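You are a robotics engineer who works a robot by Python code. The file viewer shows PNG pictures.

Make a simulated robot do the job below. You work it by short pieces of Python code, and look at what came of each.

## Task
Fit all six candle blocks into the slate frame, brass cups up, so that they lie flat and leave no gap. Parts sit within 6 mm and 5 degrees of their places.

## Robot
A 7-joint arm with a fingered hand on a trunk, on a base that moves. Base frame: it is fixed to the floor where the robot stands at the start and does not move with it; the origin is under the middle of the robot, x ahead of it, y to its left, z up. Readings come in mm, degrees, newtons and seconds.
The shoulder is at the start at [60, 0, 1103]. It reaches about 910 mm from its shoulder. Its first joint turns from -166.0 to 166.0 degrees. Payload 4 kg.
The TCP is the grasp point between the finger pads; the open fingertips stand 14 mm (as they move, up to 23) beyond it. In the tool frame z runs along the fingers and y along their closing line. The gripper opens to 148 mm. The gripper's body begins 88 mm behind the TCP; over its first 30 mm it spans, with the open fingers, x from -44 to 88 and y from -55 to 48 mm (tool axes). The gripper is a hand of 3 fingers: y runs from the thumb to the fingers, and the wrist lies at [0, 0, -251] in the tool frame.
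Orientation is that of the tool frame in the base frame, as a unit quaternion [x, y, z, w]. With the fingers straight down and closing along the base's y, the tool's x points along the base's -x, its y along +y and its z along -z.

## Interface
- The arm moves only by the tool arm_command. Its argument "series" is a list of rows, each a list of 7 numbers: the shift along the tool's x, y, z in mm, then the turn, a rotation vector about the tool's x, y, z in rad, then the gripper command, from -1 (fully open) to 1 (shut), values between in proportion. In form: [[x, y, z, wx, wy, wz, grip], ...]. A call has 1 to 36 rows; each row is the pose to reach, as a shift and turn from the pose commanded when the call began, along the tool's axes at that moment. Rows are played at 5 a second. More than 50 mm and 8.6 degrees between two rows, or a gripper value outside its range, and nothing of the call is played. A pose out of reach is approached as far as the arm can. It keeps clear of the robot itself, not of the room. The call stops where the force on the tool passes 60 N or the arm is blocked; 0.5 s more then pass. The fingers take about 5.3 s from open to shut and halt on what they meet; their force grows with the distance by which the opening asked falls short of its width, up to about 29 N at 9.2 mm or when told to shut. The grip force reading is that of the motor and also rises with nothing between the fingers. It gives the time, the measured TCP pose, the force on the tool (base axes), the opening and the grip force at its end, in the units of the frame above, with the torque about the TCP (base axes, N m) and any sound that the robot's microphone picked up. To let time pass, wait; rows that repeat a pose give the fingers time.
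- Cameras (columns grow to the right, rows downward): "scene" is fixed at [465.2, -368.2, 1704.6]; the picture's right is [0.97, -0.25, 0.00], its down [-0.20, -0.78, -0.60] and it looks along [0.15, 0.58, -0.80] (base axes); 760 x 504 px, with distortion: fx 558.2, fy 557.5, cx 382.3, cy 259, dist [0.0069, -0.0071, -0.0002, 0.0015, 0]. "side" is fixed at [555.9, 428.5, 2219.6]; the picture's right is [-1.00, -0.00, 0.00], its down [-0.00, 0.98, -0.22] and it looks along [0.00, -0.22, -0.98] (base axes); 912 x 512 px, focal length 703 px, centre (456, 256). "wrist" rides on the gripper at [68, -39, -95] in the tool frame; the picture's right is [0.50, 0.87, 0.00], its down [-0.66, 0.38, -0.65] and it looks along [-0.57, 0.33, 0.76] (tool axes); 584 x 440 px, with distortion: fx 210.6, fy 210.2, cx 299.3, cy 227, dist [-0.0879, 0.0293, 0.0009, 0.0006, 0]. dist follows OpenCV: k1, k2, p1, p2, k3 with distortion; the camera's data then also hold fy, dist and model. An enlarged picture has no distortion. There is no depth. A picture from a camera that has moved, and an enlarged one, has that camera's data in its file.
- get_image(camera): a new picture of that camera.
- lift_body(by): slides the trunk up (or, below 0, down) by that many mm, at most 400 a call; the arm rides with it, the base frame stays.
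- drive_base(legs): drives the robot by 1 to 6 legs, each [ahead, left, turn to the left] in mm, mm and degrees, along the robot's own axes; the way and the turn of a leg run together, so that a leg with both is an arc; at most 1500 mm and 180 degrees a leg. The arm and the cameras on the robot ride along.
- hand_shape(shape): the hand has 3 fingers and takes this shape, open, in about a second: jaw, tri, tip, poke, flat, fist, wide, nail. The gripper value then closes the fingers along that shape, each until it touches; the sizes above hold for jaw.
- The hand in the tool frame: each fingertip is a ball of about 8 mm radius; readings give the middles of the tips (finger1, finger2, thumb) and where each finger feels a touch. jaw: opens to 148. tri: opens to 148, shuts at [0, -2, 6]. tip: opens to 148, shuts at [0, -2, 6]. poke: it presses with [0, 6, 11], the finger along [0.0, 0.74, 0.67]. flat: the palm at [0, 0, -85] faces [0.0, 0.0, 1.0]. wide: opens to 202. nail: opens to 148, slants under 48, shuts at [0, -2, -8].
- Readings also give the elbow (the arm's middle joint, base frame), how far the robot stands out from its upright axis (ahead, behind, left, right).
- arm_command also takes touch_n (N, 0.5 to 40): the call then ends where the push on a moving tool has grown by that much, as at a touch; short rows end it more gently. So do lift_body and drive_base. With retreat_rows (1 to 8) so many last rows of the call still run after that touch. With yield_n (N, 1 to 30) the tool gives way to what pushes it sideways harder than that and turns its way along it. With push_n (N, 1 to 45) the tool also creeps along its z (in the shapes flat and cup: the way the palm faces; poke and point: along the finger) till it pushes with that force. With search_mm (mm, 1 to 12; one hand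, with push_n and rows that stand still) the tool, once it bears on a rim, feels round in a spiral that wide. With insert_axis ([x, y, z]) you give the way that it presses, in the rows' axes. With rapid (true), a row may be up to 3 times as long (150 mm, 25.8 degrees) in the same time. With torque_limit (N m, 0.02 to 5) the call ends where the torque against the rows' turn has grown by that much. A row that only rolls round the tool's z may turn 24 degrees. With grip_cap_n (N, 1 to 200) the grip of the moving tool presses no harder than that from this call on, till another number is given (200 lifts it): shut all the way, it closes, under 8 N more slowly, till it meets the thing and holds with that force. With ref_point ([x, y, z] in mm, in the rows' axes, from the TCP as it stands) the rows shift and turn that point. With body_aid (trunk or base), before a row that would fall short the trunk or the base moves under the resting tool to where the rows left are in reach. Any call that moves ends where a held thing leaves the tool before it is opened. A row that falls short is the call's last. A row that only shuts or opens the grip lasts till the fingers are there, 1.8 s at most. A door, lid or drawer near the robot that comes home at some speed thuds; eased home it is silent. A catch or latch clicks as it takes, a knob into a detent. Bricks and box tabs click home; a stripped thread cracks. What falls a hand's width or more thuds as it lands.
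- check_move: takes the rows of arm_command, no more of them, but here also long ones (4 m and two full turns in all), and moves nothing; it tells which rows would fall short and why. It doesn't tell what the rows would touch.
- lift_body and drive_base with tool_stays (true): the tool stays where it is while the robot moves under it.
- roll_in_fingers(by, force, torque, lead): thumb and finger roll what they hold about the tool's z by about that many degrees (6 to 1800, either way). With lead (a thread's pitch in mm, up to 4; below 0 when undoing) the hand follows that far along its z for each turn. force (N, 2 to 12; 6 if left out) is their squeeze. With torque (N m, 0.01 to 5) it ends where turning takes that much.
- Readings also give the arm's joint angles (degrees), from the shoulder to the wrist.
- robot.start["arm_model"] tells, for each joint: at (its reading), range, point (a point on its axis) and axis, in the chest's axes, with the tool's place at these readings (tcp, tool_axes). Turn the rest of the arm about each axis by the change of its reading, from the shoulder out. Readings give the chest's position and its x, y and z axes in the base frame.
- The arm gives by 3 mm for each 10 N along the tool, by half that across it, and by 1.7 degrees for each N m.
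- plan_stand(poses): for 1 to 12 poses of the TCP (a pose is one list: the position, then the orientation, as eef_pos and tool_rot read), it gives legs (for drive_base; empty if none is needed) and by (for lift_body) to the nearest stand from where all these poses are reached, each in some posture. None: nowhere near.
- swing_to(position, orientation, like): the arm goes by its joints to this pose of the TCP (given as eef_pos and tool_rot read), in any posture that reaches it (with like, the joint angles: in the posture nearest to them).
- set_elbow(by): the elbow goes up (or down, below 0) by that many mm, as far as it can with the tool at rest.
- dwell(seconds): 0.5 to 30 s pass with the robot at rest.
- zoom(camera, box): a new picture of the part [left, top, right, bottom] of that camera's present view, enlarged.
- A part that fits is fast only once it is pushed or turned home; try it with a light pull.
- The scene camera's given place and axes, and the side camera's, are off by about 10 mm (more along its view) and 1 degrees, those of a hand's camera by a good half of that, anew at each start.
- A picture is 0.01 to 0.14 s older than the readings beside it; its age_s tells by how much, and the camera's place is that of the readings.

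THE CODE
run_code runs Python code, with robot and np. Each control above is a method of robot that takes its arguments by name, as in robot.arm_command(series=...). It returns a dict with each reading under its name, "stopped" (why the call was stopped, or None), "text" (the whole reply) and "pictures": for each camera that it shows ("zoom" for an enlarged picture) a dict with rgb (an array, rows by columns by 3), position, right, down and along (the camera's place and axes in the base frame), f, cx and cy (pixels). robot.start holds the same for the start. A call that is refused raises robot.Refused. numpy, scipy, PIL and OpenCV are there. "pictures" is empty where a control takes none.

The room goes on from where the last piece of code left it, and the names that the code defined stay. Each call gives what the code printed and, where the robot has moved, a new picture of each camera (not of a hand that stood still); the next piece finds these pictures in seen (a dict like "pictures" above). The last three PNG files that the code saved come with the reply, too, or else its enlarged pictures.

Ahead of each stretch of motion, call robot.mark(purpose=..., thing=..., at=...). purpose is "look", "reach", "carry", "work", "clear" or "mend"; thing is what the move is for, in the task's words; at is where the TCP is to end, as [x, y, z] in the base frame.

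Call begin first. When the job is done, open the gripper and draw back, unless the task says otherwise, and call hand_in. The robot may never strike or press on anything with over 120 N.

Request:
begin()

```text
The code runs in /workdir/runs/start0.
t: 0.0
eef_pos: [312.9, -156.1, 1132.5]
tool_rot: [0.0, 1.0, -0.001, 0.0]
force: [0.1, 0.7, -0.6]
torque: [0.02, 0.01, -0.01]
width: 147.9
gripper_force: 0.1
shape: jaw
fingertips: [[71.4, 41.1, 6.3], [-71.0, 41.0, 6.3], [-0.1, -82.4, 5.8]]
joint angles: [9.9, -10.8, -18.7, 116.8, -3.6, 73.5, -117.3]
elbow: [27.1, -7.1, 1440.4]
trunk travel left (down, up): [-538.0, 52.0]
robot x, y, heading: [0.4, -0.8, 0.3]
stands out: [396.0, 285.0, 328.0, 261.0]
chest position: [0.5, -0.4, 1102.3]
chest axes: [[1.0, 0.0, 0.0], [0.0, 1.0, 0.0], [0.0, 0.0, 1.0]]
at 0 s; pictures: scene, wrist, side
```

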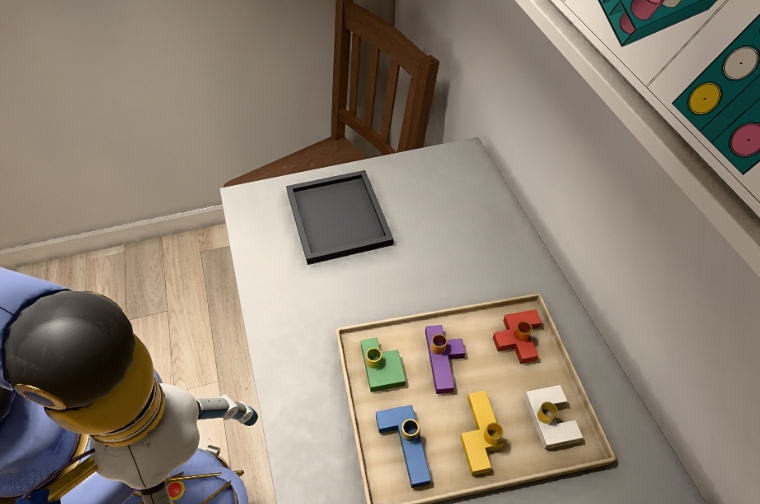

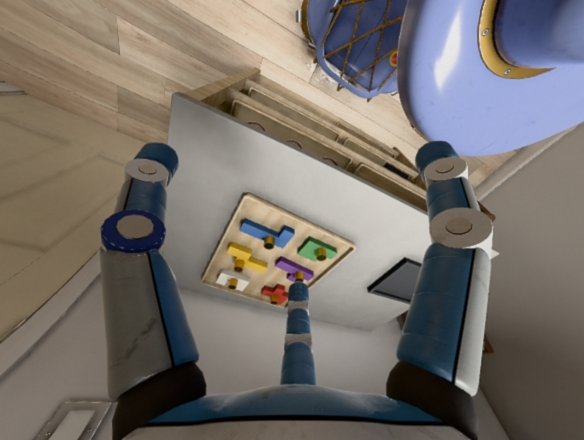

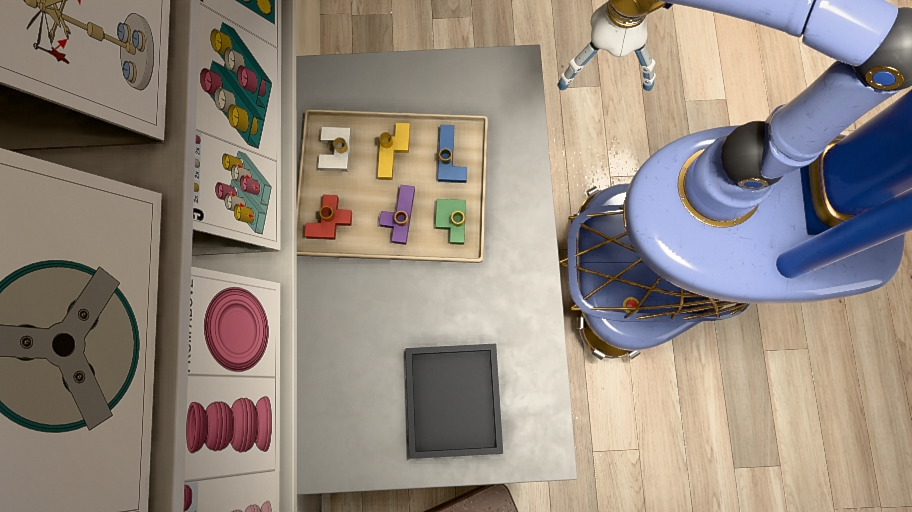

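```python
import numpy as np, cv2
from PIL import Image
print(robot.start.keys())
for k,v in robot.start['pictures'].items():
    print(k,{a:b for a,b in v.items() if a!='rgb'})
print(robot.start['arm_model'])
z1=robot.zoom(camera='side',box=[295,100,495,270])
z2=robot.zoom(camera='side',box=[385,330,525,470])
z3=robot.zoom(camera='scene',box=[330,285,630,504])
for z in (z1,z2,z3):
    print(z['text']); print({a:b for a,b in z['pictures']['zoom'].items() if a!='rgb'}, z['pictures']['zoom']['rgb'].shape)
```

```text
dict_keys(['stopped', 'text', 't', 'eef_pos', 'tool_rot', 'force', 'torque', 'width', 'gripper_force', 'shape', 'fingertips', 'joint angles', 'elbow', 'trunk travel left (down, up)', 'robot x, y, heading', 'stands out', 'chest position', 'chest axes', 'pictures', 'arm_model'])
scene {'position': array([ 465.2, -368.2, 1704.6]), 'right': array([ 0.9694, -0.2454,  0.    ]), 'down': array([-0.197 , -0.7783, -0.5962]), 'along': array([ 0.1463,  0.5779, -0.8029]), 'f': 558.2, 'cx': 382.3, 'cy': 259.0, 'fy': 557.5, 'dist': array([ 0.0069, -0.0071, -0.0002,  0.0015,  0.    ]), 'model': 'radial', 'age_s': 0.108}
wrist {'position': array([ 245.1, -194.9, 1226.9]), 'right': array([-0.5017,  0.8651,  0.001 ]), 'down': array([0.6552, 0.3792, 0.6533]), 'along': array([ 0.5647,  0.3284, -0.7571]), 'f': 210.6, 'cx': 299.3, 'cy': 227.0, 'fy': 210.2, 'dist': array([-0.0879,  0.0293,  0.0009,  0.0006,  0.    ]), 'model': 'radial', 'age_s': 0.02}
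side {'position': array([ 555.9,  428.5, 2219.6]), 'right': array([-1.e+00, -7.e-04,  0.e+00]), 'down': array([-7.000e-04,  9.753e-01, -2.210e-01]), 'along': array([ 2.000e-04, -2.210e-01, -9.753e-01]), 'f': 703.4, 'cx': 456.0, 'cy': 256.0, 'age_s': 0.12}
{'at': [9.9, -10.8, -18.73, 116.79, -3.6, 73.48, -117.3], 'range': [[-164.0, 164.0], [-84.0, 118.0], [-147.0, 147.0], [2.0, 147.0], [-164.0, 164.0], [-115.0, 115.0], [-172.0, 172.0]], 'point': [[60.0, 0.0, -161.7], [60.0, 0.0, 0.2], [41.4, 3.2, 99.4], [29.3, -6.6, 337.3], [125.6, -58.9, 342.8], [313.0, -155.6, 280.3], [313.0, -155.6, 210.3]], 'axis': [[0.0, 0.0, -1.0], [0.172, 0.9851, 0.0], [-0.1846, 0.0322, 0.9823], [0.4736, 0.8787, 0.0602], [0.8519, -0.4397, -0.2844], [0.4587, 0.8886, 0.0], [0.0, 0.0, -1.0]], 'slides': [False, False, False, False, False, False, False], 'tcp': [313.0, -155.6, 29.6], 'tool_axes': [[-1.0, -0.0001, 0.0], [-0.0001, 1.0, 0.0], [0.0, 0.0, -1.0]]}
3.01 times; it has an f, cx and cy of its own
{'position': array([ 555.9,  428.5, 2219.6]), 'right': array([-1.e+00, -7.e-04,  0.e+00]), 'down': array([-7.000e-04,  9.753e-01, -2.210e-01]), 'along': array([ 2.000e-04, -2.210e-01, -9.753e-01]), 'f': 2118.3, 'cx': 639.7, 'cy': 469.8, 'age_s': 0.12} (512, 912, 3)
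3.66 times; it has an f, cx and cy of its own
{'position': array([ 555.9,  428.5, 2219.6]), 'right': array([-1.e+00, -7.e-04,  0.e+00]), 'down': array([-7.000e-04,  9.753e-01, -2.210e-01]), 'along': array([ 2.000e-04, -2.210e-01, -9.753e-01]), 'f': 2572.3, 'cx': 459.7, 'cy': -270.6, 'age_s': 0.12} (512, 912, 3)
2.30 times; it has an f, cx and cy of its own
{'position': array([ 465.2, -368.2, 1704.6]), 'right': array([ 0.9694, -0.2454,  0.    ]), 'down': array([-0.197 , -0.7783, -0.5962]), 'along': array([ 0.1463,  0.5779, -0.8029]), 'f': 1285.2, 'cx': 156.0, 'cy': -60.1, 'age_s': 0.108} (505, 760, 3)
at 0 s; pictures: 002_zoom.png, 003_zoom.png, 004_zoom.png
```

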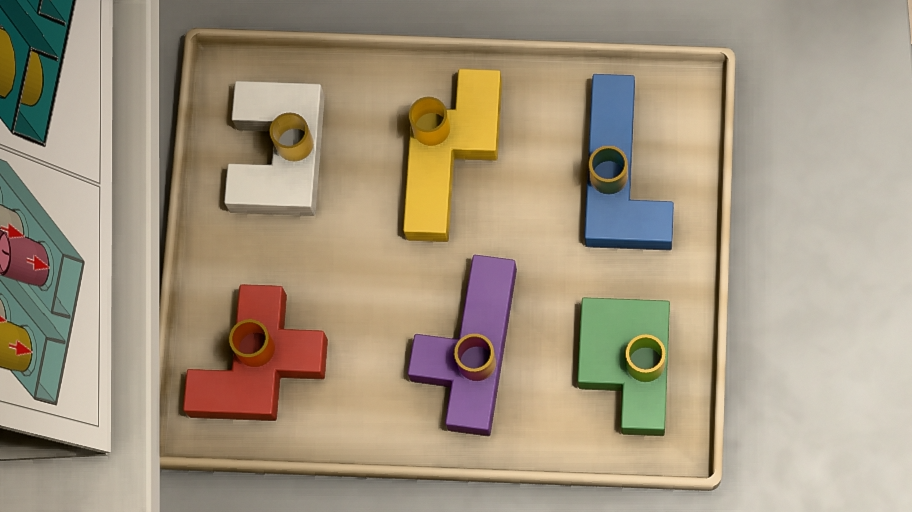

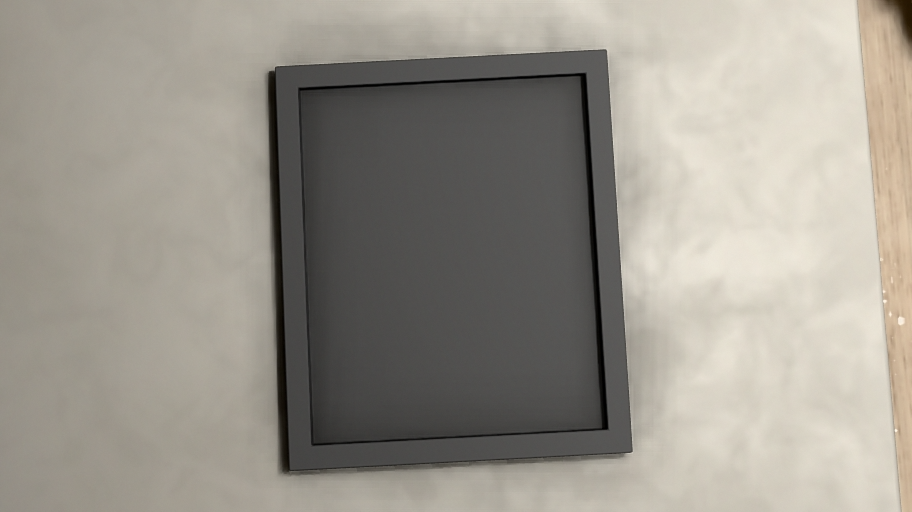

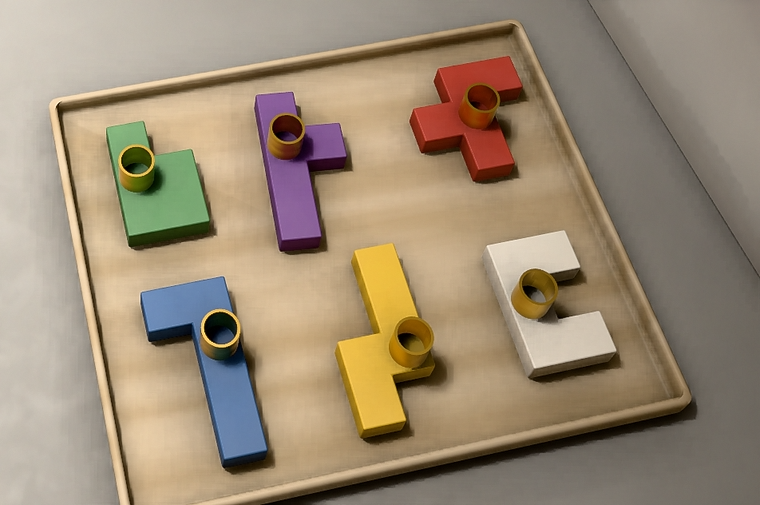

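```python
S0=robot.start['pictures']
def ray(c,u,v):
    fx=c['f']; fy=c.get('fy',fx)
    if 'dist' in c and c['dist'] is not None:
        K=np.array([[fx,0,c['cx']],[0,fy,c['cy']],[0,0,1.]])
        p=cv2.undistortPointsIter(np.array([[[u,v]]],float),K,np.array(c['dist']),None,None,(3,100,1e-9))[0,0]
    else: p=((u-c['cx'])/fx,(v-c['cy'])/fy)
    d=c['along']+p[0]*c['right']+p[1]*c['down']
    return np.array(c['position'],float), d/np.linalg.norm(d)
def proj(c,P):
    P=np.atleast_2d(P)-c['position']
    x=P@c['right']/(P@c['along']); y=P@c['down']/(P@c['along'])
    if 'dist' in c:
        k1,k2,p1,p2,k3=c['dist']; r2=x*x+y*y; s=1+k1*r2+k2*r2**2+k3*r2**3
        x,y=x*s+2*p1*x*y+p2*(r2+2*x*x), y*s+p1*(r2+2*y*y)+2*p2*x*y
    return np.stack([c['f']*x+c['cx'],c.get('fy',c['f'])*y+c['cy']],1)
def onz(c,u,v,z):
    o,d=ray(c,u,v); return o+d*(z-o[2])/d[2]
def tri(obs):
    A=np.zeros((3,3));b=np.zeros(3);R=[ray(*o) for o in obs]
    for o,d in R:
        M=np.eye(3)-np.outer(d,d);A+=M;b+=M@o
    P=np.linalg.solve(A,b)
    return P,[round(float(np.linalg.norm(np.cross(P-o,d))),1) for o,d in R]
np.set_printoptions(precision=2,suppress=True,linewidth=160)
Z1=z1['pictures']['zoom'];Z2=z2['pictures']['zoom'];Z3=z3['pictures']['zoom']
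for n,a,b in [('Lcup',(608,164),(220,327)),('Pcup',(645,355),(136,161)),('Ycup',(474,354),(286,128)),('Fcup',(249,339),(481,98)),('Ucup',(288,131),(537,286)),('Ncup',(428,114),(413,335)),
  ('Lc',(673,202),(140,292)),('Lc',(634,75),(222,459)),('Pc',(582,298),(209,220)),('Uc',(235,82),(616,350)),('Fc',(184,411),(511,57))]:
    print(n,*tri([(Z1,*a),(Z3,*b)]))
z4=robot.zoom(camera='scene',box=[270,160,410,275]);Z4=z4['pictures']['zoom']
z5=robot.zoom(camera='wrist',box=[190,180,370,320]);Z5=z5['pictures']['zoom']
z6=robot.zoom(camera='scene',box=[350,320,476,404]);Z6=z6['pictures']['zoom']
```

```text
Lcup [578.63 -87.88 873.58] [1.0, 1.0]
Pcup [553.81  44.68 870.05] [1.1, 1.1]
Ycup [666.62  43.9  869.51] [0.8, 0.8]
Fcup [815.79  33.19 867.46] [0.2, 0.2]
Ucup [ 794.64 -112.37  870.65] [0.0, 0.0]
Ncup [ 700.37 -123.92  873.01] [0.6, 0.6]
Lc [533.71 -56.41 885.2 ] [0.5, 0.5]
Lc [ 560.52 -162.48  849.07] [0.2, 0.2]
Pc [596.17  -1.96 846.79] [0.9, 0.9]
Uc [ 837.53 -158.92  844.95] [0.2, 0.2]
Fc [863.64  75.1  839.71] [1.2, 1.2]
at 0 s; pictures: 005_zoom.png, 006_zoom.png, 007_zoom.png
```

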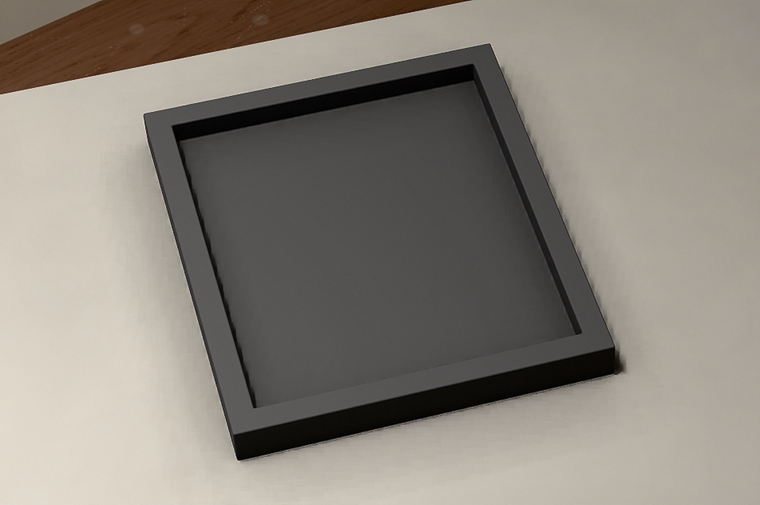

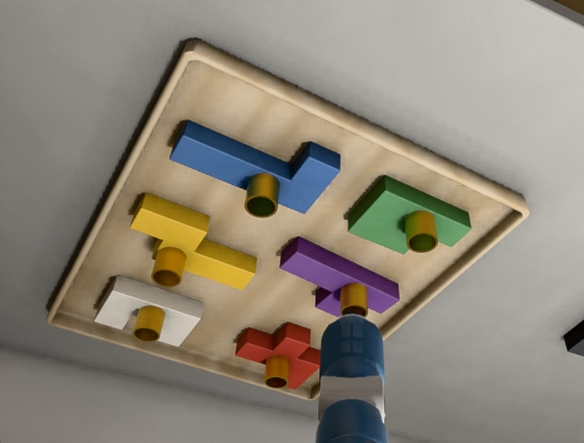

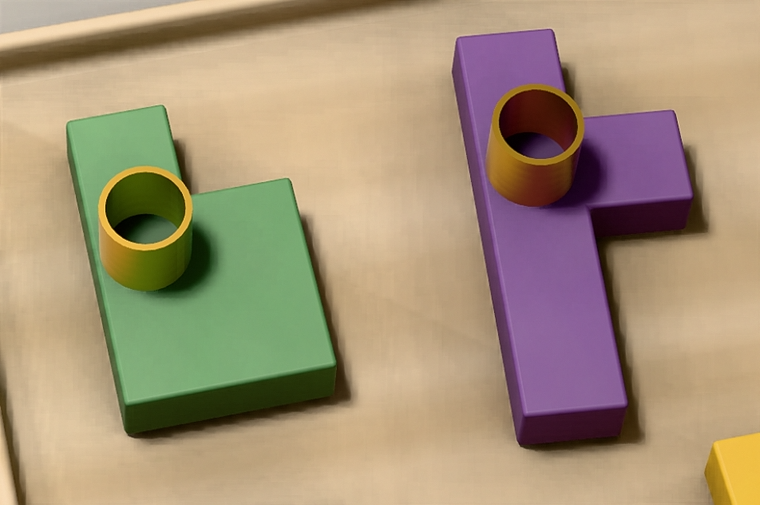

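```python
# cells in base-like axes (x=-col, y=row), cup cell at the origin
raw={'U':([(0,0),(1,0),(1,1),(0,2),(1,2)],(1,1)),'N':([(1,0),(1,1),(0,1),(0,2),(0,3)],(0,1)),'L':([(0,0),(0,1),(0,2),(0,3),(1,3)],(0,2)),
'F':([(1,0),(1,1),(2,1),(0,2),(1,2)],(1,1)),'Y':([(1,0),(1,1),(1,2),(1,3),(0,2)],(1,2)),'P':([(0,0),(1,0),(0,1),(1,1),(1,2)],(1,1))}
CELLS={k:[(-(c-cu[0]),r-cu[1]) for c,r in v] for k,(v,cu) in raw.items()}
def rotc(cs,k):
    for _ in range(k%4): cs=[(-y,x) for x,y in cs]
    return cs
sols=[]
def solve(free,left,cur):
    if not left: sols.append(dict(cur));return
    t=min(free)
    for n in left:
        for k in range(4):
            cs=rotc(CELLS[n],k); m=min(cs); o=(t[0]-m[0],t[1]-m[1])
            s={(x+o[0],y+o[1]) for x,y in cs}
            if s<=free: solve(free-s,[l for l in left if l!=n],cur+[(n,(k,o))])
solve({(x,y) for x in range(5) for y in range(6)},list(CELLS),[])
for s in sols:
    print(s); g=[['.']*5 for _ in range(6)]
    for n,(k,o) in s.items():
        for x,y in rotc(CELLS[n],k): g[y+o[1]][4-(x+o[0])]=n if (x,y)==(0,0) else n.lower()
    print('\n'.join(' '.join(r) for r in g))
cup0={'L':(578.6,-87.9),'P':(553.8,44.7),'Y':(666.6,43.9),'F':(815.8,33.2),'U':(794.6,-112.4),'N':(700.4,-123.9)}
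ZS={}
for cam,(w,h) in {'side':(152,86),'scene':(150,100)}.items():
    for n in cup0:
        cen=np.array(cup0[n])+29*(np.max(CELLS[n],0)+np.min(CELLS[n],0))/2
        u,v=proj(S0[cam],[*cen,848])[0]
        ZS[cam,n]=robot.zoom(camera=cam,box=[int(u-w/2),int(v-h/2),int(u+w/2),int(v+h/2)])['pictures']['zoom']
for n,a,b in [('in',(299,88),(581,333)),('in',(586,73),(254,408)),('in',(608,429),(172,126)),('in',(312,445),(474,64))]:
    print(n,*tri([(Z2,*a),(Z4,*b)]))
```

```text
{'F': (2, (1, 1)), 'N': (2, (0, 3)), 'L': (1, (1, 5)), 'P': (1, (3, 0)), 'U': (0, (2, 3)), 'Y': (2, (4, 3))}
p P p f f
p p f F n
y u u f n
Y y U n N
y u u n l
y l l L l
{'Y': (0, (0, 2)), 'P': (3, (1, 5)), 'L': (3, (3, 0)), 'U': (2, (2, 2)), 'F': (0, (3, 4)), 'N': (0, (4, 2))}
l L l l y
l n u u y
N n U y Y
n f u u y
n F f p p
f f p P p
in [643.26 311.36 835.58] [1.3, 1.3]
in [490.44 303.57 838.24] [1.9, 1.9]
in [481.06 487.46 834.44] [2.3, 2.3]
in [634.69 495.66 831.31] [1.9, 1.9]
at 0 s; pictures: 017_zoom.png, 018_zoom.png, 019_zoom.png
```

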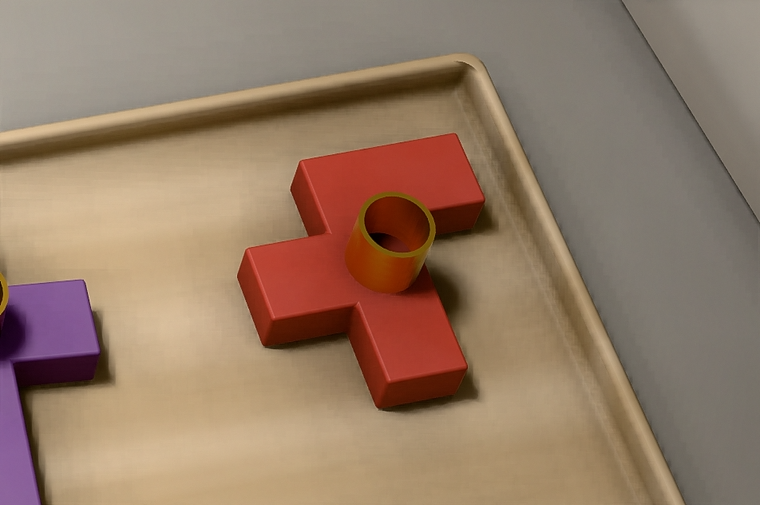

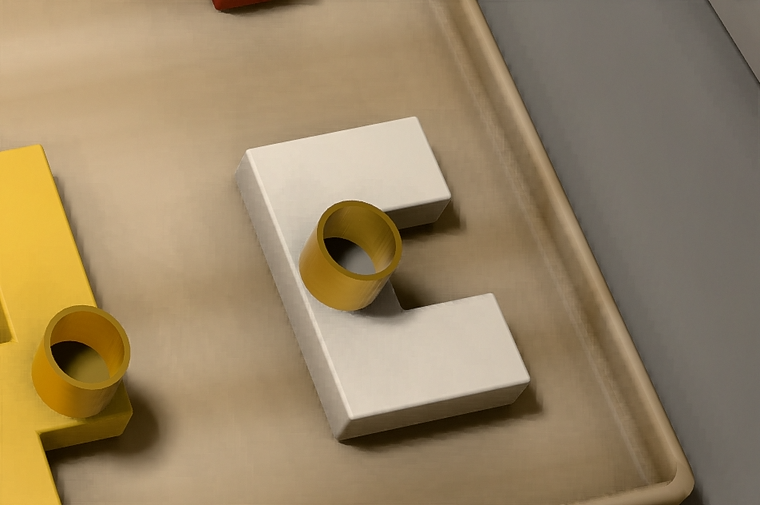

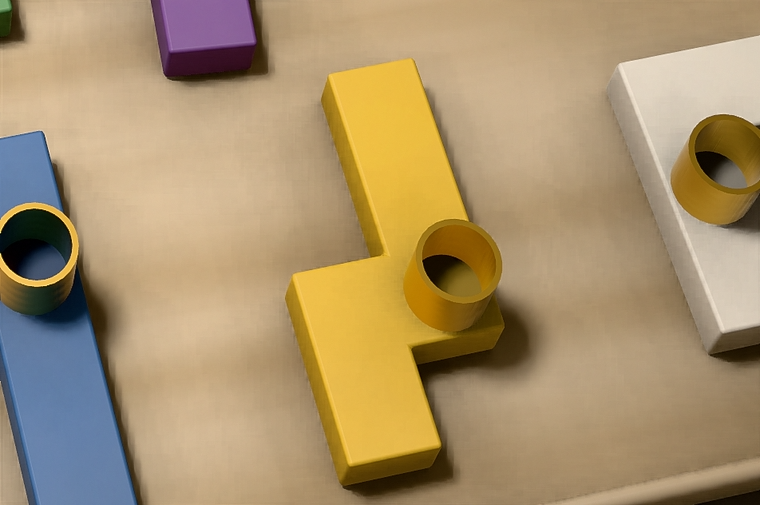

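```python
from scipy.spatial.transform import Rotation as Rot
from scipy.optimize import least_squares
from scipy.ndimage import map_coordinates, gaussian_filter
SOL=sols[1]
ZS['side','fr']=robot.zoom(camera='side',box=[395,338,511,464])['pictures']['zoom']
ZS['scene','fr']=Z4
def outline(cs):
    E={}
    for x,y in cs:
        for (dx,dy),a,b in [((0,-1),(-.5,-.5),(.5,-.5)),((1,0),(.5,-.5),(.5,.5)),((0,1),(.5,.5),(-.5,.5)),((-1,0),(-.5,.5),(-.5,-.5))]:
            if (x+dx,y+dy) not in cs: E[(x+a[0],y+a[1]),(x+b[0],y+b[1])]=(dx,dy)
    return E
# sample: kind, a(2), normal(2)   kind 0 top edge,1 bottom edge,2 cup outer rim,3 cup inner rim
def piece_samples(n):
    out=[]
    for (a,b),nn in outline(CELLS[n]).items():
        for t in (.17,.39,.61,.83):
            p=np.array(a)*(1-t)+np.array(b)*t
            out.append([0,*p,*nn]); out.append([1,*p,*nn])
    for a in np.arange(0,360,15):
        d=[np.cos(np.radians(a)),np.sin(np.radians(a))]
        out.append([2,0,0,*d]); out.append([3,0,0,*d])
    return np.array(out)
SAMP={n:piece_samples(n) for n in CELLS}
fs=[]
for nn in [(1,0),(-1,0),(0,1),(0,-1)]:
    for t in np.linspace(-.9,.9,19):
        p=np.array(nn)+t*np.array([-nn[1],nn[0]])
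        for k in range(4): fs.append([k,*p,*nn])  # 0 inner top,1 outer top,2 inner floor,3 outer bottom
SAMP['fr']=np.array(fs)
G=dict(c=30.,g=.7,t=16.,h=26.,R=12.5,r=10.5,zt=845.,W=153.,H=184.,b=12.,zf=838.,df=12.,hf=17.)
POSE={n:np.array([*cup0[n],0.]) for n in cup0}
POSE['Y'][2]=8;POSE['F'][2]=3;POSE['U'][2]=2;POSE['N'][2]=1.5;POSE['L'][2]=2;POSE['P'][2]=2
POSE['fr']=np.array([562.4,399.5,2.8])
for n in 'YFUNLP': POSE[n][2]*=-1
def R2(a):
    a=np.radians(a);return np.array([[np.cos(a),-np.sin(a)],[np.sin(a),np.cos(a)]])
def pts3(n,S,pose,G,zt=None):
    k=S[:,0].astype(int);a=S[:,1:3];nn=S[:,3:5]
    if n=='fr':
        p=a*np.array([G['W'],G['H']])/2+nn*np.array([0,G['b'],0,G['b']])[k][:,None]
        z=G['zf']-np.array([0,0,G['df'],G['hf']])[k]
    else:
        p=a*G['c']+nn*np.array([-G['g'],-G['g'],G['R'],G['r']])[k][:,None]
        z=(G['zt'] if zt is None else zt)+np.array([0,-G['t'],G['h'],G['h']])[k]
    R=R2(pose[2]); P=np.c_[p@R.T+pose[:2],z]; N=np.c_[nn@R.T,0*z]
    return P,N
def inside(n,Q,pose,G,zt=None,m=0.3):
    q=(Q[...,:2]-pose[:2])@R2(pose[2]);z=Q[...,2]
    if n=='fr':
        ax,ay=abs(q[...,0]),abs(q[...,1])
        return (z<G['zf']-m)&(ax<G['W']/2+G['b']-m)&(ay<G['H']/2+G['b']-m)&((ax>G['W']/2+m)|(ay>G['H']/2+m))
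    zt=G['zt'] if zt is None else zt
    r=(np.hypot(q[...,0],q[...,1])<G['R']+1.5)&(z<zt+G['h']-m)
    for x,y in CELLS[n]: r|=(abs(q[...,0]-x*G['c'])<G['c']/2)&(abs(q[...,1]-y*G['c'])<G['c']/2)&(z<zt-m)&(z>zt-G['t']*.5)
    return r
def corr(c,d):
    B=np.stack([c['right'],c['down'],c['along']],1); U,_,V=np.linalg.svd(B);B=U@V
    B2=B@Rot.from_rotvec(np.radians(d[3:6])).as_matrix()
    o=dict(c);o['position']=c['position']+B@d[:3];o['right'],o['down'],o['along']=B2.T
    return o
CAM={k:np.zeros(6) for k in ('side','scene','wrist')}
def draw(c,objs,G,fn=None,zts={}):
    im=c['rgb'].copy()
    for n,pose in objs.items():
        P,N=pts3(n,SAMP[n],pose,G,zts.get(n))
        ok=(P-c['position'])@c['along']>10
        for (u,v),k in zip(proj(c,P[ok]),SAMP[n][ok,0]):
            if abs(u)<3000 and abs(v)<3000: cv2.circle(im,(int(round(u)),int(round(v))),1,(0,255,255) if k in(0,2) else (255,0,255),-1)
    if fn: Image.fromarray(im).save(fn)
    return im
# coarse start from hand-picked points
Z5c=Z5
obs=[]
for n,a,b,w in [('L',(608,164),(220,327),(261,206)),('P',(645,355),(136,161),(423,242)),('Y',(474,354),(286,128),(355,309)),('F',(249,339),(481,98),(276,381)),('U',(288,131),(537,286),(147,333)),('N',(428,114),(413,335),(166,278))]:
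    obs+=[('side',Z1,n,a),('scene',Z3,n,b),('wrist',Z5,n,w)]
for s,a,b in [((1,-1),(299,88),(581,333)),((-1,-1),(586,73),(254,408)),((-1,1),(608,429),(172,126)),((1,1),(312,445),(474,64))]:
    obs+=[('side',Z2,s,a),('scene',Z4,s,b)]
PRI={'side':np.array([7,7,12,.7,.7,.7]),'scene':np.array([7,7,12,.7,.7,.7]),'wrist':np.array([4,4,6,.4,.4,.4])}
names=list(CELLS)
def f(x):
    cam=dict(zip(CAM,x[:18].reshape(3,6)));r=[]
    for k,c,n,uv in obs:
        if isinstance(n,str): i=names.index(n);P=[*x[18+2*i:20+2*i],x[30]]
        else: P=[*(x[31:33]+R2(x[33])@(np.array(n)*x[34:36]/2)),x[36]]
        r+=list(proj(corr(c,cam[k]),P)[0]-uv)
    for k in cam: r+=list(cam[k]/PRI[k])
    return np.array(r)
x0=np.r_[np.zeros(18),np.ravel([cup0[n] for n in names]),871,562,399,2.8,153,184,835]
s=least_squares(f,x0);x=s.x
print(x[:18].reshape(3,6),x[18:30].reshape(6,2),x[30:],np.abs(s.fun).max())
CAM=dict(zip(CAM,x[:18].reshape(3,6).copy()))
for i,n in enumerate(names): POSE[n][:2]=x[18+2*i:20+2*i]
POSE['fr']=x[31:34].copy();G['W'],G['H'],G['zf']=x[34:37];G['zt']=x[30]-G['h']
draw(corr(Z1,CAM['side']),POSE,G,'a.png');draw(corr(Z3,CAM['scene']),POSE,G,'b.png');draw(corr(Z4,CAM['scene']),POSE,G,'c.png');
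```

```text
[[-1.55 -0.26  4.73 -0.2  -0.36 -0.33]
 [ 3.25 -2.36 -0.49  0.88  0.01 -0.72]
 [ 0.75 -1.15 -2.19 -0.47  0.01  0.4 ]] [[ 802.54  -99.24]
 [ 709.92 -111.64]
 [ 588.97  -77.16]
 [ 821.91   44.98]
 [ 674.29   54.22]
 [ 563.11   54.17]] [885.34 568.6  403.74   3.33 151.03 180.77 857.39] 1.9936434802410758
at 0 s; pictures: a.png, b.png, c.png
```

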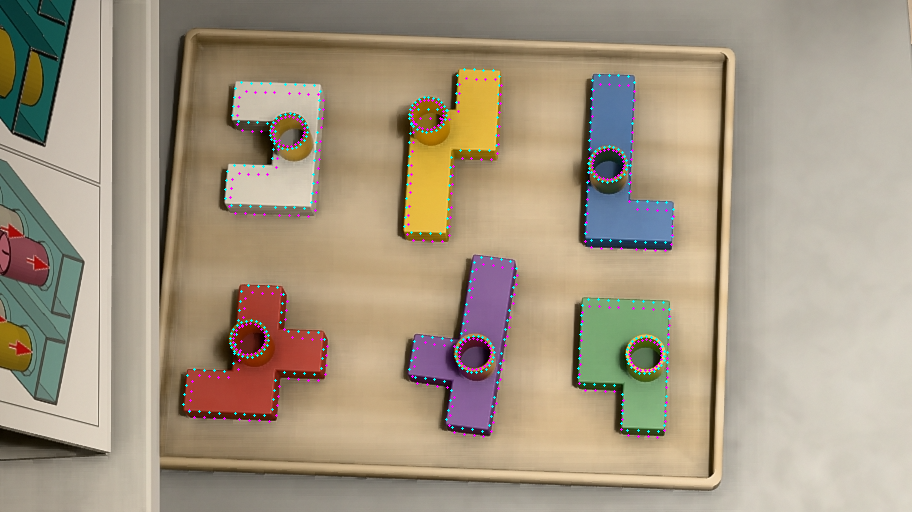

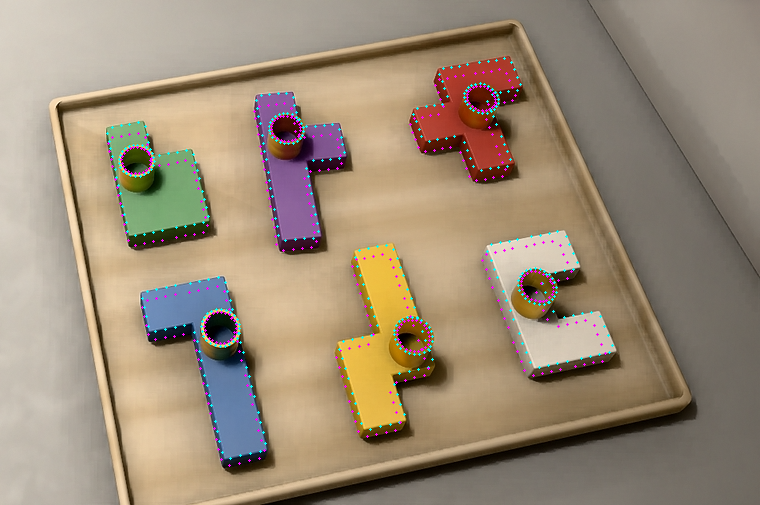

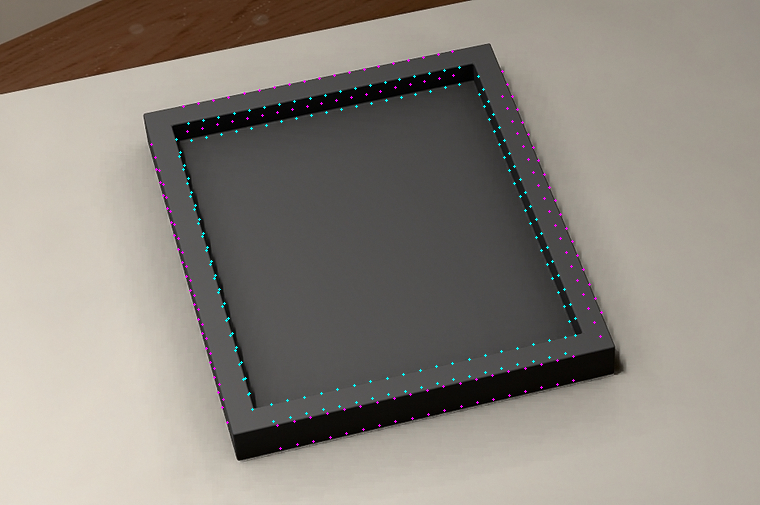

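```python
def visible(c,n,objs,G,zts={}):
    S=SAMP[n];P,N=pts3(n,S,objs[n],G,zts.get(n));k=S[:,0]
    D=c['position']-P;D/=np.linalg.norm(D,axis=1)[:,None]
    fac=(D*N).sum(1);ok=np.ones(len(P),bool)
    if n=='fr':
        ok&=~((k==2)&(fac>-.2))&~((k==3)&(fac<.2))
        ok&=~((k==1)&(fac>0.01)&(fac<.12))&~((k==0)&(fac<-0.01)&(fac>-.12))
    else: ok&=~((k==1)&(fac<.25))&~((k==0)&(fac>0.01)&(fac<.2))
    Q=P[:,None]+D[:,None]*np.arange(1.5,80,1.)[None,:,None]
    for m in objs:
        if np.linalg.norm(objs[m][:2]-objs[n][:2])<260: ok&=~inside(m,Q,objs[m],G,zts.get(m)).any(1)
    zc=(P-c['position'])@c['along']
    ok&=zc>0.45*np.linalg.norm(P-c['position'],axis=1)
    uv=proj(c,P);h,w=c['rgb'].shape[:2]
    ok&=(uv[:,0]>8)&(uv[:,0]<w-8)&(uv[:,1]>8)&(uv[:,1]<h-8)
    if 'mask' in c:
        ii=np.clip(np.nan_to_num(uv).round(),0,[w-1,h-1]).astype(int);ok&=~c['mask'][ii[:,1],ii[:,0]]
    return ok
PXO=0.5 # pixel centres lie at +0.5 in the camera data
def match(c,n,objs,G,rng_mm,zts={},kinds=(0,1,2,3),thr=2.5):
    ok=visible(c,n,objs,G,zts)&np.isin(SAMP[n][:,0],kinds);S=SAMP[n][ok]
    if len(S)==0: return None
    P,N=pts3(n,S,objs[n],G,zts.get(n));T=np.c_[-N[:,1],N[:,0],N[:,2]]
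    uv=proj(c,P);t=proj(c,P+.2*T)-uv;t/=np.linalg.norm(t,axis=1)[:,None];nn=np.c_[t[:,1],-t[:,0]]
    sc=c['f']/np.median((P-c['position'])@c['along'])
    rng=max(rng_mm*sc,1.5);ss=np.arange(-rng-.5,rng+.51,.25)
    prof=0
    for o in (-1.5,0,1.5):
        Q=uv[:,None]+o*t[:,None]+nn[:,None]*ss[None,:,None]-PXO
        prof=prof+np.stack([map_coordinates(c['sm'][...,i],[Q[...,1],Q[...,0]],order=1) for i in range(3)],-1)/3
    g=np.linalg.norm(prof[:,4:]-prof[:,:-4],axis=2);sm=ss[2:-2]
    j=(g*np.exp(-.5*(sm/rng/1.2)**2)).argmax(1);gm=g[np.arange(len(j)),j]
    w=np.clip(g-.7*gm[:,None],0,None)*(abs(sm[None]-sm[j][:,None])<1.3);off=(w*sm).sum(1)/(w.sum(1)+1e-9)
    good=(gm>thr)&(j>0)&(j<len(sm)-1)
    if good.sum()==0: return None
    return S[good],(uv+nn*off[:,None])[good],nn[good]
def prep(c):
    if 'sm' not in c: c['sm']=gaussian_filter(c['rgb'].astype(np.float32),(.7,.7,0))
    return c
VIEWS=[(k[0],prep(c),[k[1]],1.0) for k,c in ZS.items()]
Z5['mask']=np.zeros(Z5['rgb'].shape[:2],bool);Z5['mask'][310:,312:392]=True
VIEWS.append(('wrist',prep(Z5),names,1.0))
def bundle(VIEWS,gk,pk,ck,rngs,extra=None):
    global CAM
    for rng in rngs:
        M=[]
        for k,c,ns,w in VIEWS:
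            cc=corr(c,CAM[k])
            for n in ns:
                m=match(cc,n,POSE,G,rng)
                if m: M.append((k,c,n,w,*m))
        def un(x):
            g=dict(G);g.update(zip(gk,x[:len(gk)]));i=len(gk)
            p=dict(POSE);p.update(zip(pk,x[i:i+3*len(pk)].reshape(-1,3)));i+=3*len(pk)
            cam=dict(CAM);cam.update(zip(ck,x[i:].reshape(-1,6)));return g,p,cam
        def f(x,split=False):
            g,p,cam=un(x);r=[]
            for k,c,n,w,S,uv,nn in M:
                e=((proj(corr(c,cam[k]),pts3(n,S,p[n],g)[0])-uv)*nn).sum(1)
                r.append(e if split else .4*w*np.sign(e)*np.sqrt(np.log1p((e/.7)**2)))
            if split: return r
            for k in ck: r.append(cam[k]/PRI[k])
            if extra: r.append(extra(g,p,cam))
            return np.concatenate(r)
        x0=np.r_[[G[k] for k in gk],np.ravel([POSE[n] for n in pk]),np.ravel([CAM[k] for k in ck])]
        s=least_squares(f,x0,x_scale='jac',max_nfev=25)
        g,p,cam=un(s.x);G.update(g);POSE.update(p);CAM.update(cam)
    print([(m[0],m[2],len(e),round(float(np.median(abs(e))),2)) for m,e in zip(M,f(s.x,True))])
    print({k:round(float(v),2) for k,v in G.items()});print(POSE);print(CAM)
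    print('sd',np.sqrt(np.diag(np.linalg.pinv(s.jac.T@s.jac))))
G['hf']=18;G['df']=13
bundle(VIEWS,list(G),list(POSE),list(CAM),[1.2,1.,.8,.8])
ims=[draw(corr(ZS[k],CAM[k[0]]),{k[1]:POSE[k[1]]},G,fn) for k,fn in [(('side','fr'),'a.png'),(('scene','P'),'b.png'),(('side','Y'),'c.png')]]
```

```text
[('side', 'L', 90, 0.21), ('side', 'P', 92, 0.17), ('side', 'Y', 80, 0.14), ('side', 'F', 85, 0.13), ('side', 'U', 92, 0.17), ('side', 'N', 82, 0.15), ('scene', 'L', 82, 0.1), ('scene', 'P', 83, 0.14), ('scene', 'Y', 87, 0.15), ('scene', 'F', 113, 0.09), ('scene', 'U', 106, 0.15), ('scene', 'N', 95, 0.17), ('side', 'fr', 76, 0.22), ('scene', 'fr', 171, 0.13), ('wrist', 'U', 89, 0.46), ('wrist', 'N', 99, 0.34), ('wrist', 'L', 102, 0.21), ('wrist', 'F', 84, 0.28), ('wrist', 'Y', 69, 0.19), ('wrist', 'P', 97, 0.25)]
{'c': 29.93, 'g': 0.73, 't': 18.65, 'h': 24.76, 'R': 12.76, 'r': 10.85, 'zt': 864.22, 'W': 151.21, 'H': 181.28, 'b': 11.63, 'zf': 858.98, 'df': 11.39, 'hf': 18.83}
{'L': array([588.18, -79.98,  -1.88]), 'P': array([562.33,  50.65,  -1.9 ]), 'Y': array([673.82,  50.86,  -7.55]), 'F': array([820.8 ,  42.29,  -1.83]), 'U': array([ 801.29, -101.83,   -1.81]), 'N': array([ 708.98, -113.83,   -1.81]), 'fr': array([567.76, 400.41,   3.44])}
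{'side': array([-2.09,  2.86,  5.42,  0.07, -0.31, -0.4 ]), 'scene': array([ 1.73,  0.7 ,  0.35,  0.98,  0.08, -0.85]), 'wrist': array([ 0.17, -0.32, -3.5 , -0.38, -0.18,  0.28])}
sd [0.26 0.05 0.26 0.26 0.12 0.1  6.17 1.35 1.61 0.19 6.26 0.36 0.41 4.08 3.65 0.32 4.04 3.85 0.34 4.58 4.03 0.32 5.48 4.35 0.32 5.3  4.12 0.33 4.72 3.89 0.31
 4.7  5.71 0.29 4.89 4.9  9.26 0.1  0.13 0.28 4.01 3.54 5.74 0.08 0.18 0.23 3.27 3.66 4.51 0.1  0.21 0.22]
at 0 s; pictures: a.png, b.png, c.png
```

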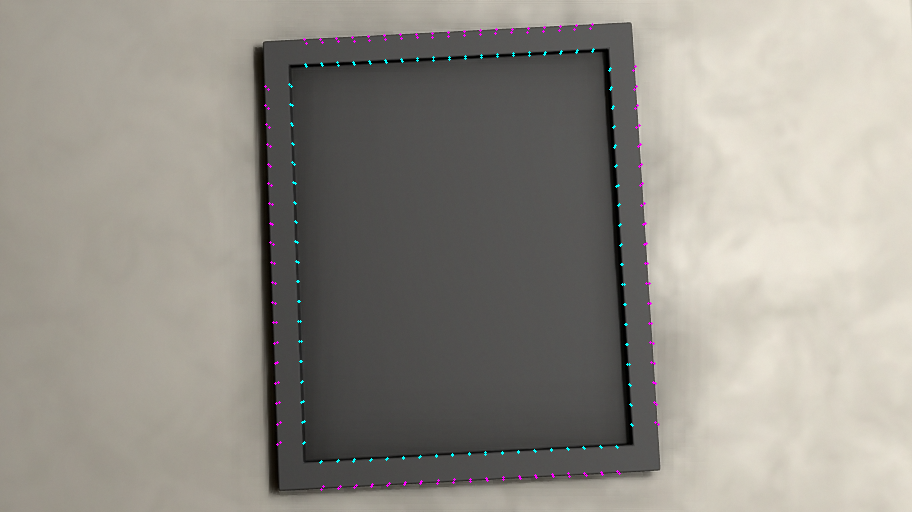

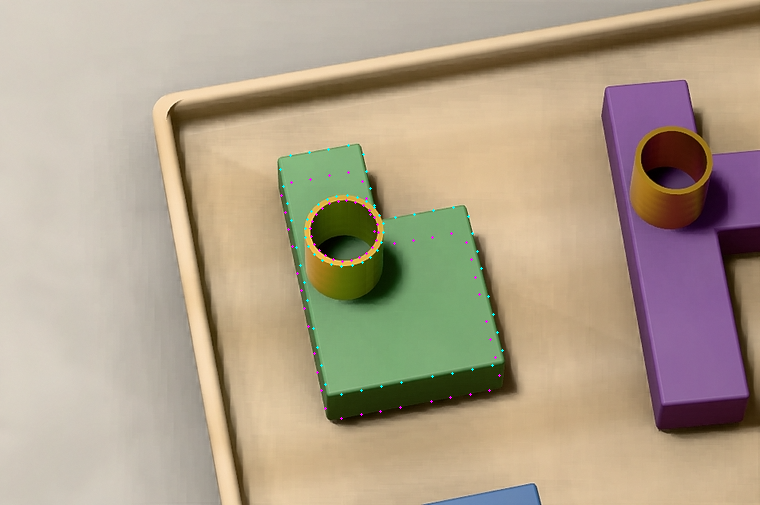

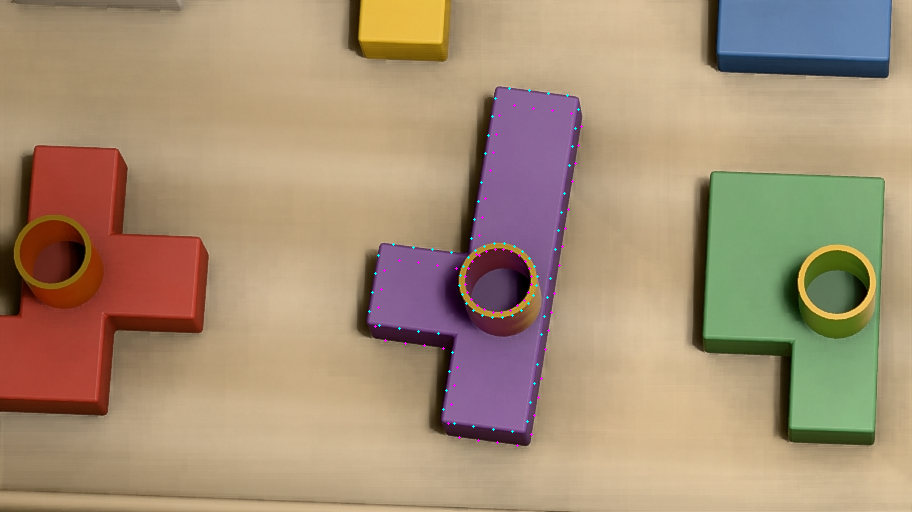

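```python
CS=corr(S0['side'],CAM['side']);CC=corr(S0['scene'],CAM['scene']);CW=corr(S0['wrist'],CAM['wrist'])
print('table',onz(CS,540,45,840),onz(CS,577,480,840),onz(CC,221,188,840),onz(CC,478,138,840),onz(CC,705,500,840),onz(CW,172,93,840))
# shelf edge: plane from the side camera, rays from the scene camera
for col,pp in [(297,[(517,0),(760,275)]),(280,[(548,0),(760,218)])]:
    o,d1=ray(CS,col,60);_,d2=ray(CS,col,490);nn=np.cross(d1,d2)
    for p in pp:
        o2,d=ray(CC,*p);print('shelf',o2+d*((o-o2)@nn)/(d@nn))
q=[0,1,0,0]
def tgt(n,fr=None):
    fr=POSE['fr'] if fr is None else fr
    k,o=SOL[n];return np.r_[fr[:2]+R2(fr[2])@((np.array(o)-[2,2.5])*G['c']),fr[2]+[0,90,180,-90][k]]
for n in names: print(n,POSE[n],tgt(n))
print(robot.plan_stand(poses=[[*map(float,POSE[n][:2]),888]+q for n in names]+[[*map(float,tgt(n)[:2]),890]+q for n in names])['text'])
print(robot.plan_stand(poses=[[*map(float,POSE['F'][:2]),888]+q])['text'])
a=robot.zoom(camera='side',box=[520,110,800,380])['pictures']['zoom']
b=robot.zoom(camera='wrist',box=[160,0,480,240])['pictures']['zoom']
c_=robot.zoom(camera='scene',box=[80,370,300,504])['pictures']['zoom']
```

```text
table [ 389.42 -349.41  840.  ] [336.34 544.03 840.  ] [337.72 542.14 840.  ] [934.11 572.78 840.  ] [ 987.52 -267.67  840.  ] [ 387.89 -351.99  840.  ]
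shelf [ 757.64  185.49 1388.48]
shelf [ 780.78 -207.88 1388.77]
shelf [ 777.05  153.81 1402.36]
shelf [ 797.44 -171.37 1404.55]
U [ 801.29 -101.83   -1.81] [568.66 385.47 183.44]
N [ 708.98 -113.83   -1.81] [628.42 389.06   3.44]
L [588.18 -79.98  -1.88] [602.13 327.51 -86.56]
F [820.8   42.29  -1.83] [594.94 447.03   3.44]
Y [673.82  50.86  -7.55] [508.9  381.88   3.44]
P [562.33  50.65  -1.9 ] [533.39 473.31 -86.56]
legs: None
by: None
legs: None
by: None
at 0 s; pictures: scene, wrist, side, 023_zoom.png, 024_zoom.png, 025_zoom.png
```

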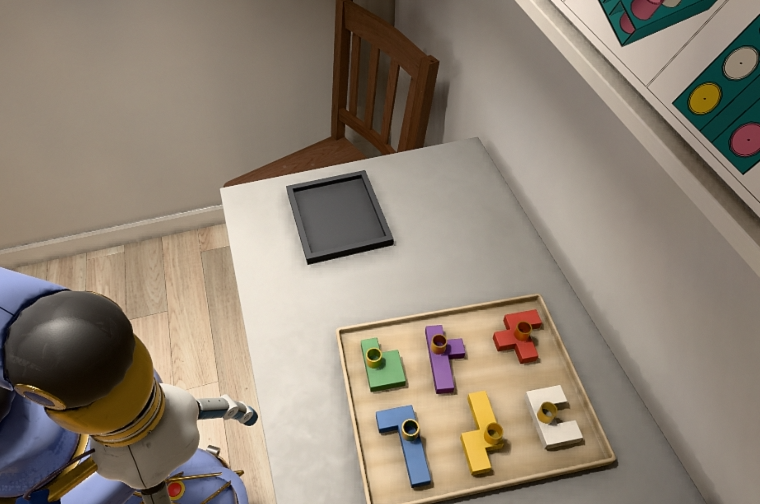

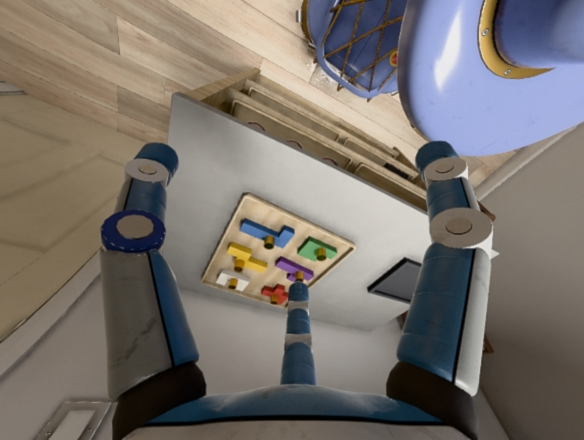

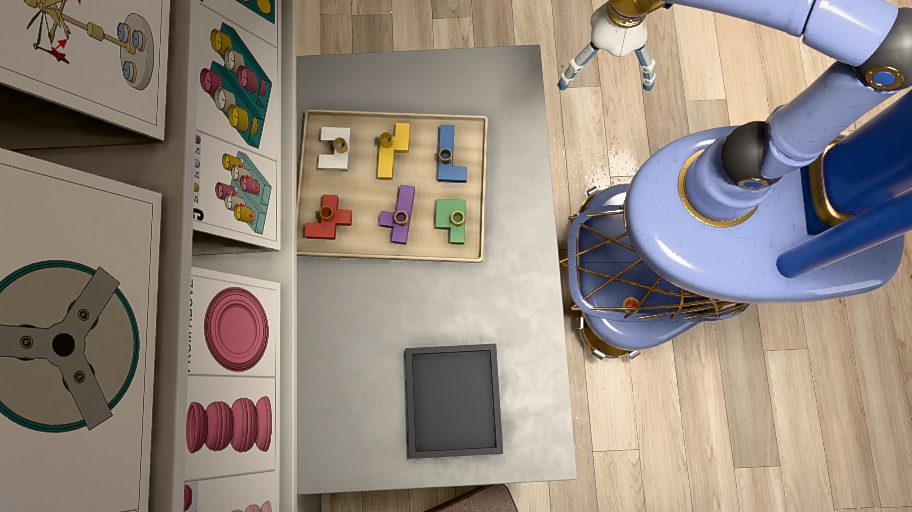

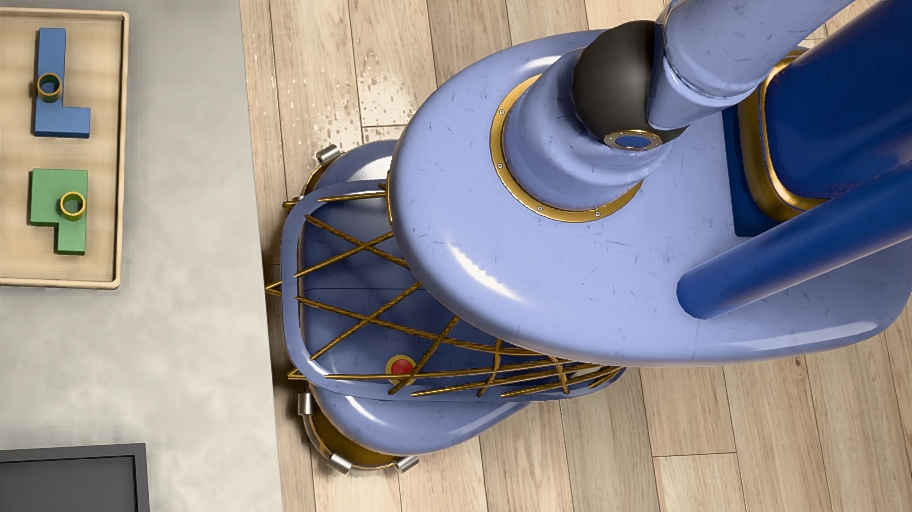

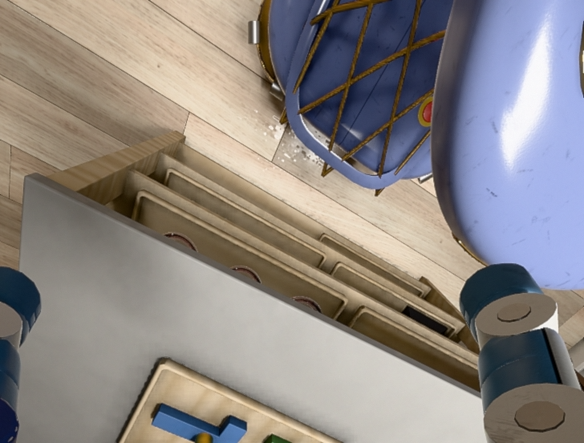

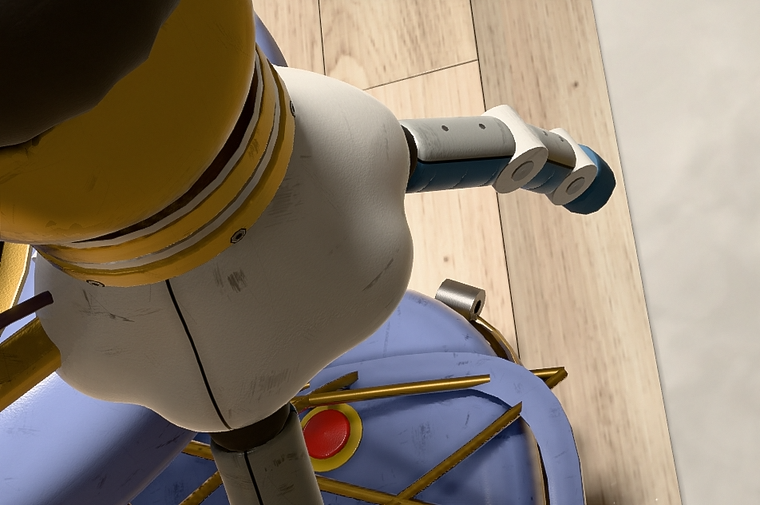

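```python
A_=corr(a,CAM['side']);B_=corr(b,CAM['wrist']);C_=corr(c_,CAM['scene'])
print('strut mid',*tri([(A_,266,288),(B_,323,176)]))
print('strut left',*tri([(A_,288,377),(B_,376,196),(C_,566,369)]))
print('strut right',*tri([(A_,283,204),(B_,281,125)]))
print('rim',*tri([(A_,281,288),(B_,331,168)]))
print('wheel roller',*tri([(A_,304,404),(C_,461,298)]))
print('cabinet feet',onz(B_,185,136,0),onz(B_,420,278,0))
print('trunk front',*tri([(A_,386,198),(B_,462,248)]))
R0=Rot.from_quat([0,1,0,0]);p0=np.array([313,-155.6,1132.3])
def rowto(p,R,g,p0,R0): return [*map(float,R0.inv().apply(np.array(p)-p0)),*map(float,(R0.inv()*R).as_rotvec()),float(g)]
for x in (690,705,715,725):
    print(x,robot.check_move(series=[rowto([x,0,890],R0,-1,p0,R0)])['text'])
AM=robot.start['arm_model']
def fk(j,full=False):
    T=np.eye(4);pts=[]
    for a,a0,p,ax in zip(j,AM['at'],AM['point'],AM['axis']):
        pts.append(T[:3,:3]@p+T[:3,3])
        R=Rot.from_rotvec(np.radians(a-a0)*np.array(ax)/np.linalg.norm(ax)).as_matrix();M=np.eye(4);M[:3,:3]=R;M[:3,3]=p-R@p;T=T@M
    p=T[:3,:3]@AM['tcp']+T[:3,3];R=T[:3,:3]@np.array(AM['tool_axes']).T
    return (p,R,np.array(pts)) if full else (p,R)
for e in (2,10,15,20,25,30,40):
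    pts=fk([0,60,0,e,0,90,0],True)[2];print(e,np.linalg.norm(pts[5]-pts[1]))
print(fk([0,60,0,50,0,70,0]))
```

```text
strut mid [273.18  -0.49 258.25] [0.8, 0.8]
strut left [242.9  132.92 253.14] [0.9, 0.7, 1.0]
strut right [ 244.73 -130.91  260.7 ] [0.6, 0.6]
rim [252.59   2.74 273.08] [1.2, 1.2]
wheel roller [207.85 179.09 316.42] [24.1, 24.1]
cabinet feet [ 392.24 -324.94    0.  ] [350.06 511.81   0.  ]
trunk front [233.03  32.5  856.75] [1.3, 1.3]
690 every row is in reach
fingertips at the last pose, as now bent (base frame): [[619.0, 41.0, 884.0], [761.0, 41.0, 884.0], [690.0, -82.0, 884.0]]
705 every row is in reach
fingertips at the last pose, as now bent (base frame): [[634.0, 41.0, 884.0], [776.0, 41.0, 884.0], [705.0, -82.0, 884.0]]
715 every row is in reach
fingertips at the last pose, as now bent (base frame): [[644.0, 41.0, 884.0], [786.0, 41.0, 884.0], [715.0, -82.0, 884.0]]
725 every row is in reach
fingertips at the last pose, as now bent (base frame): [[654.0, 41.0, 884.0], [796.0, 41.0, 884.0], [725.0, -82.0, 884.0]]
2 661.1783758575846
10 663.8602357328285
15 663.8948127283057
20 662.6661192442867
25 660.1764969085664
30 656.4306904733085
40 645.2014619719249
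(array([ 686.16,   -0.12, -190.11]), array([[ 0.,  1., -0.],
       [ 1., -0.,  0.],
       [ 0., -0., -1.]]))
at 0 s; pictures: scene, wrist, side
```

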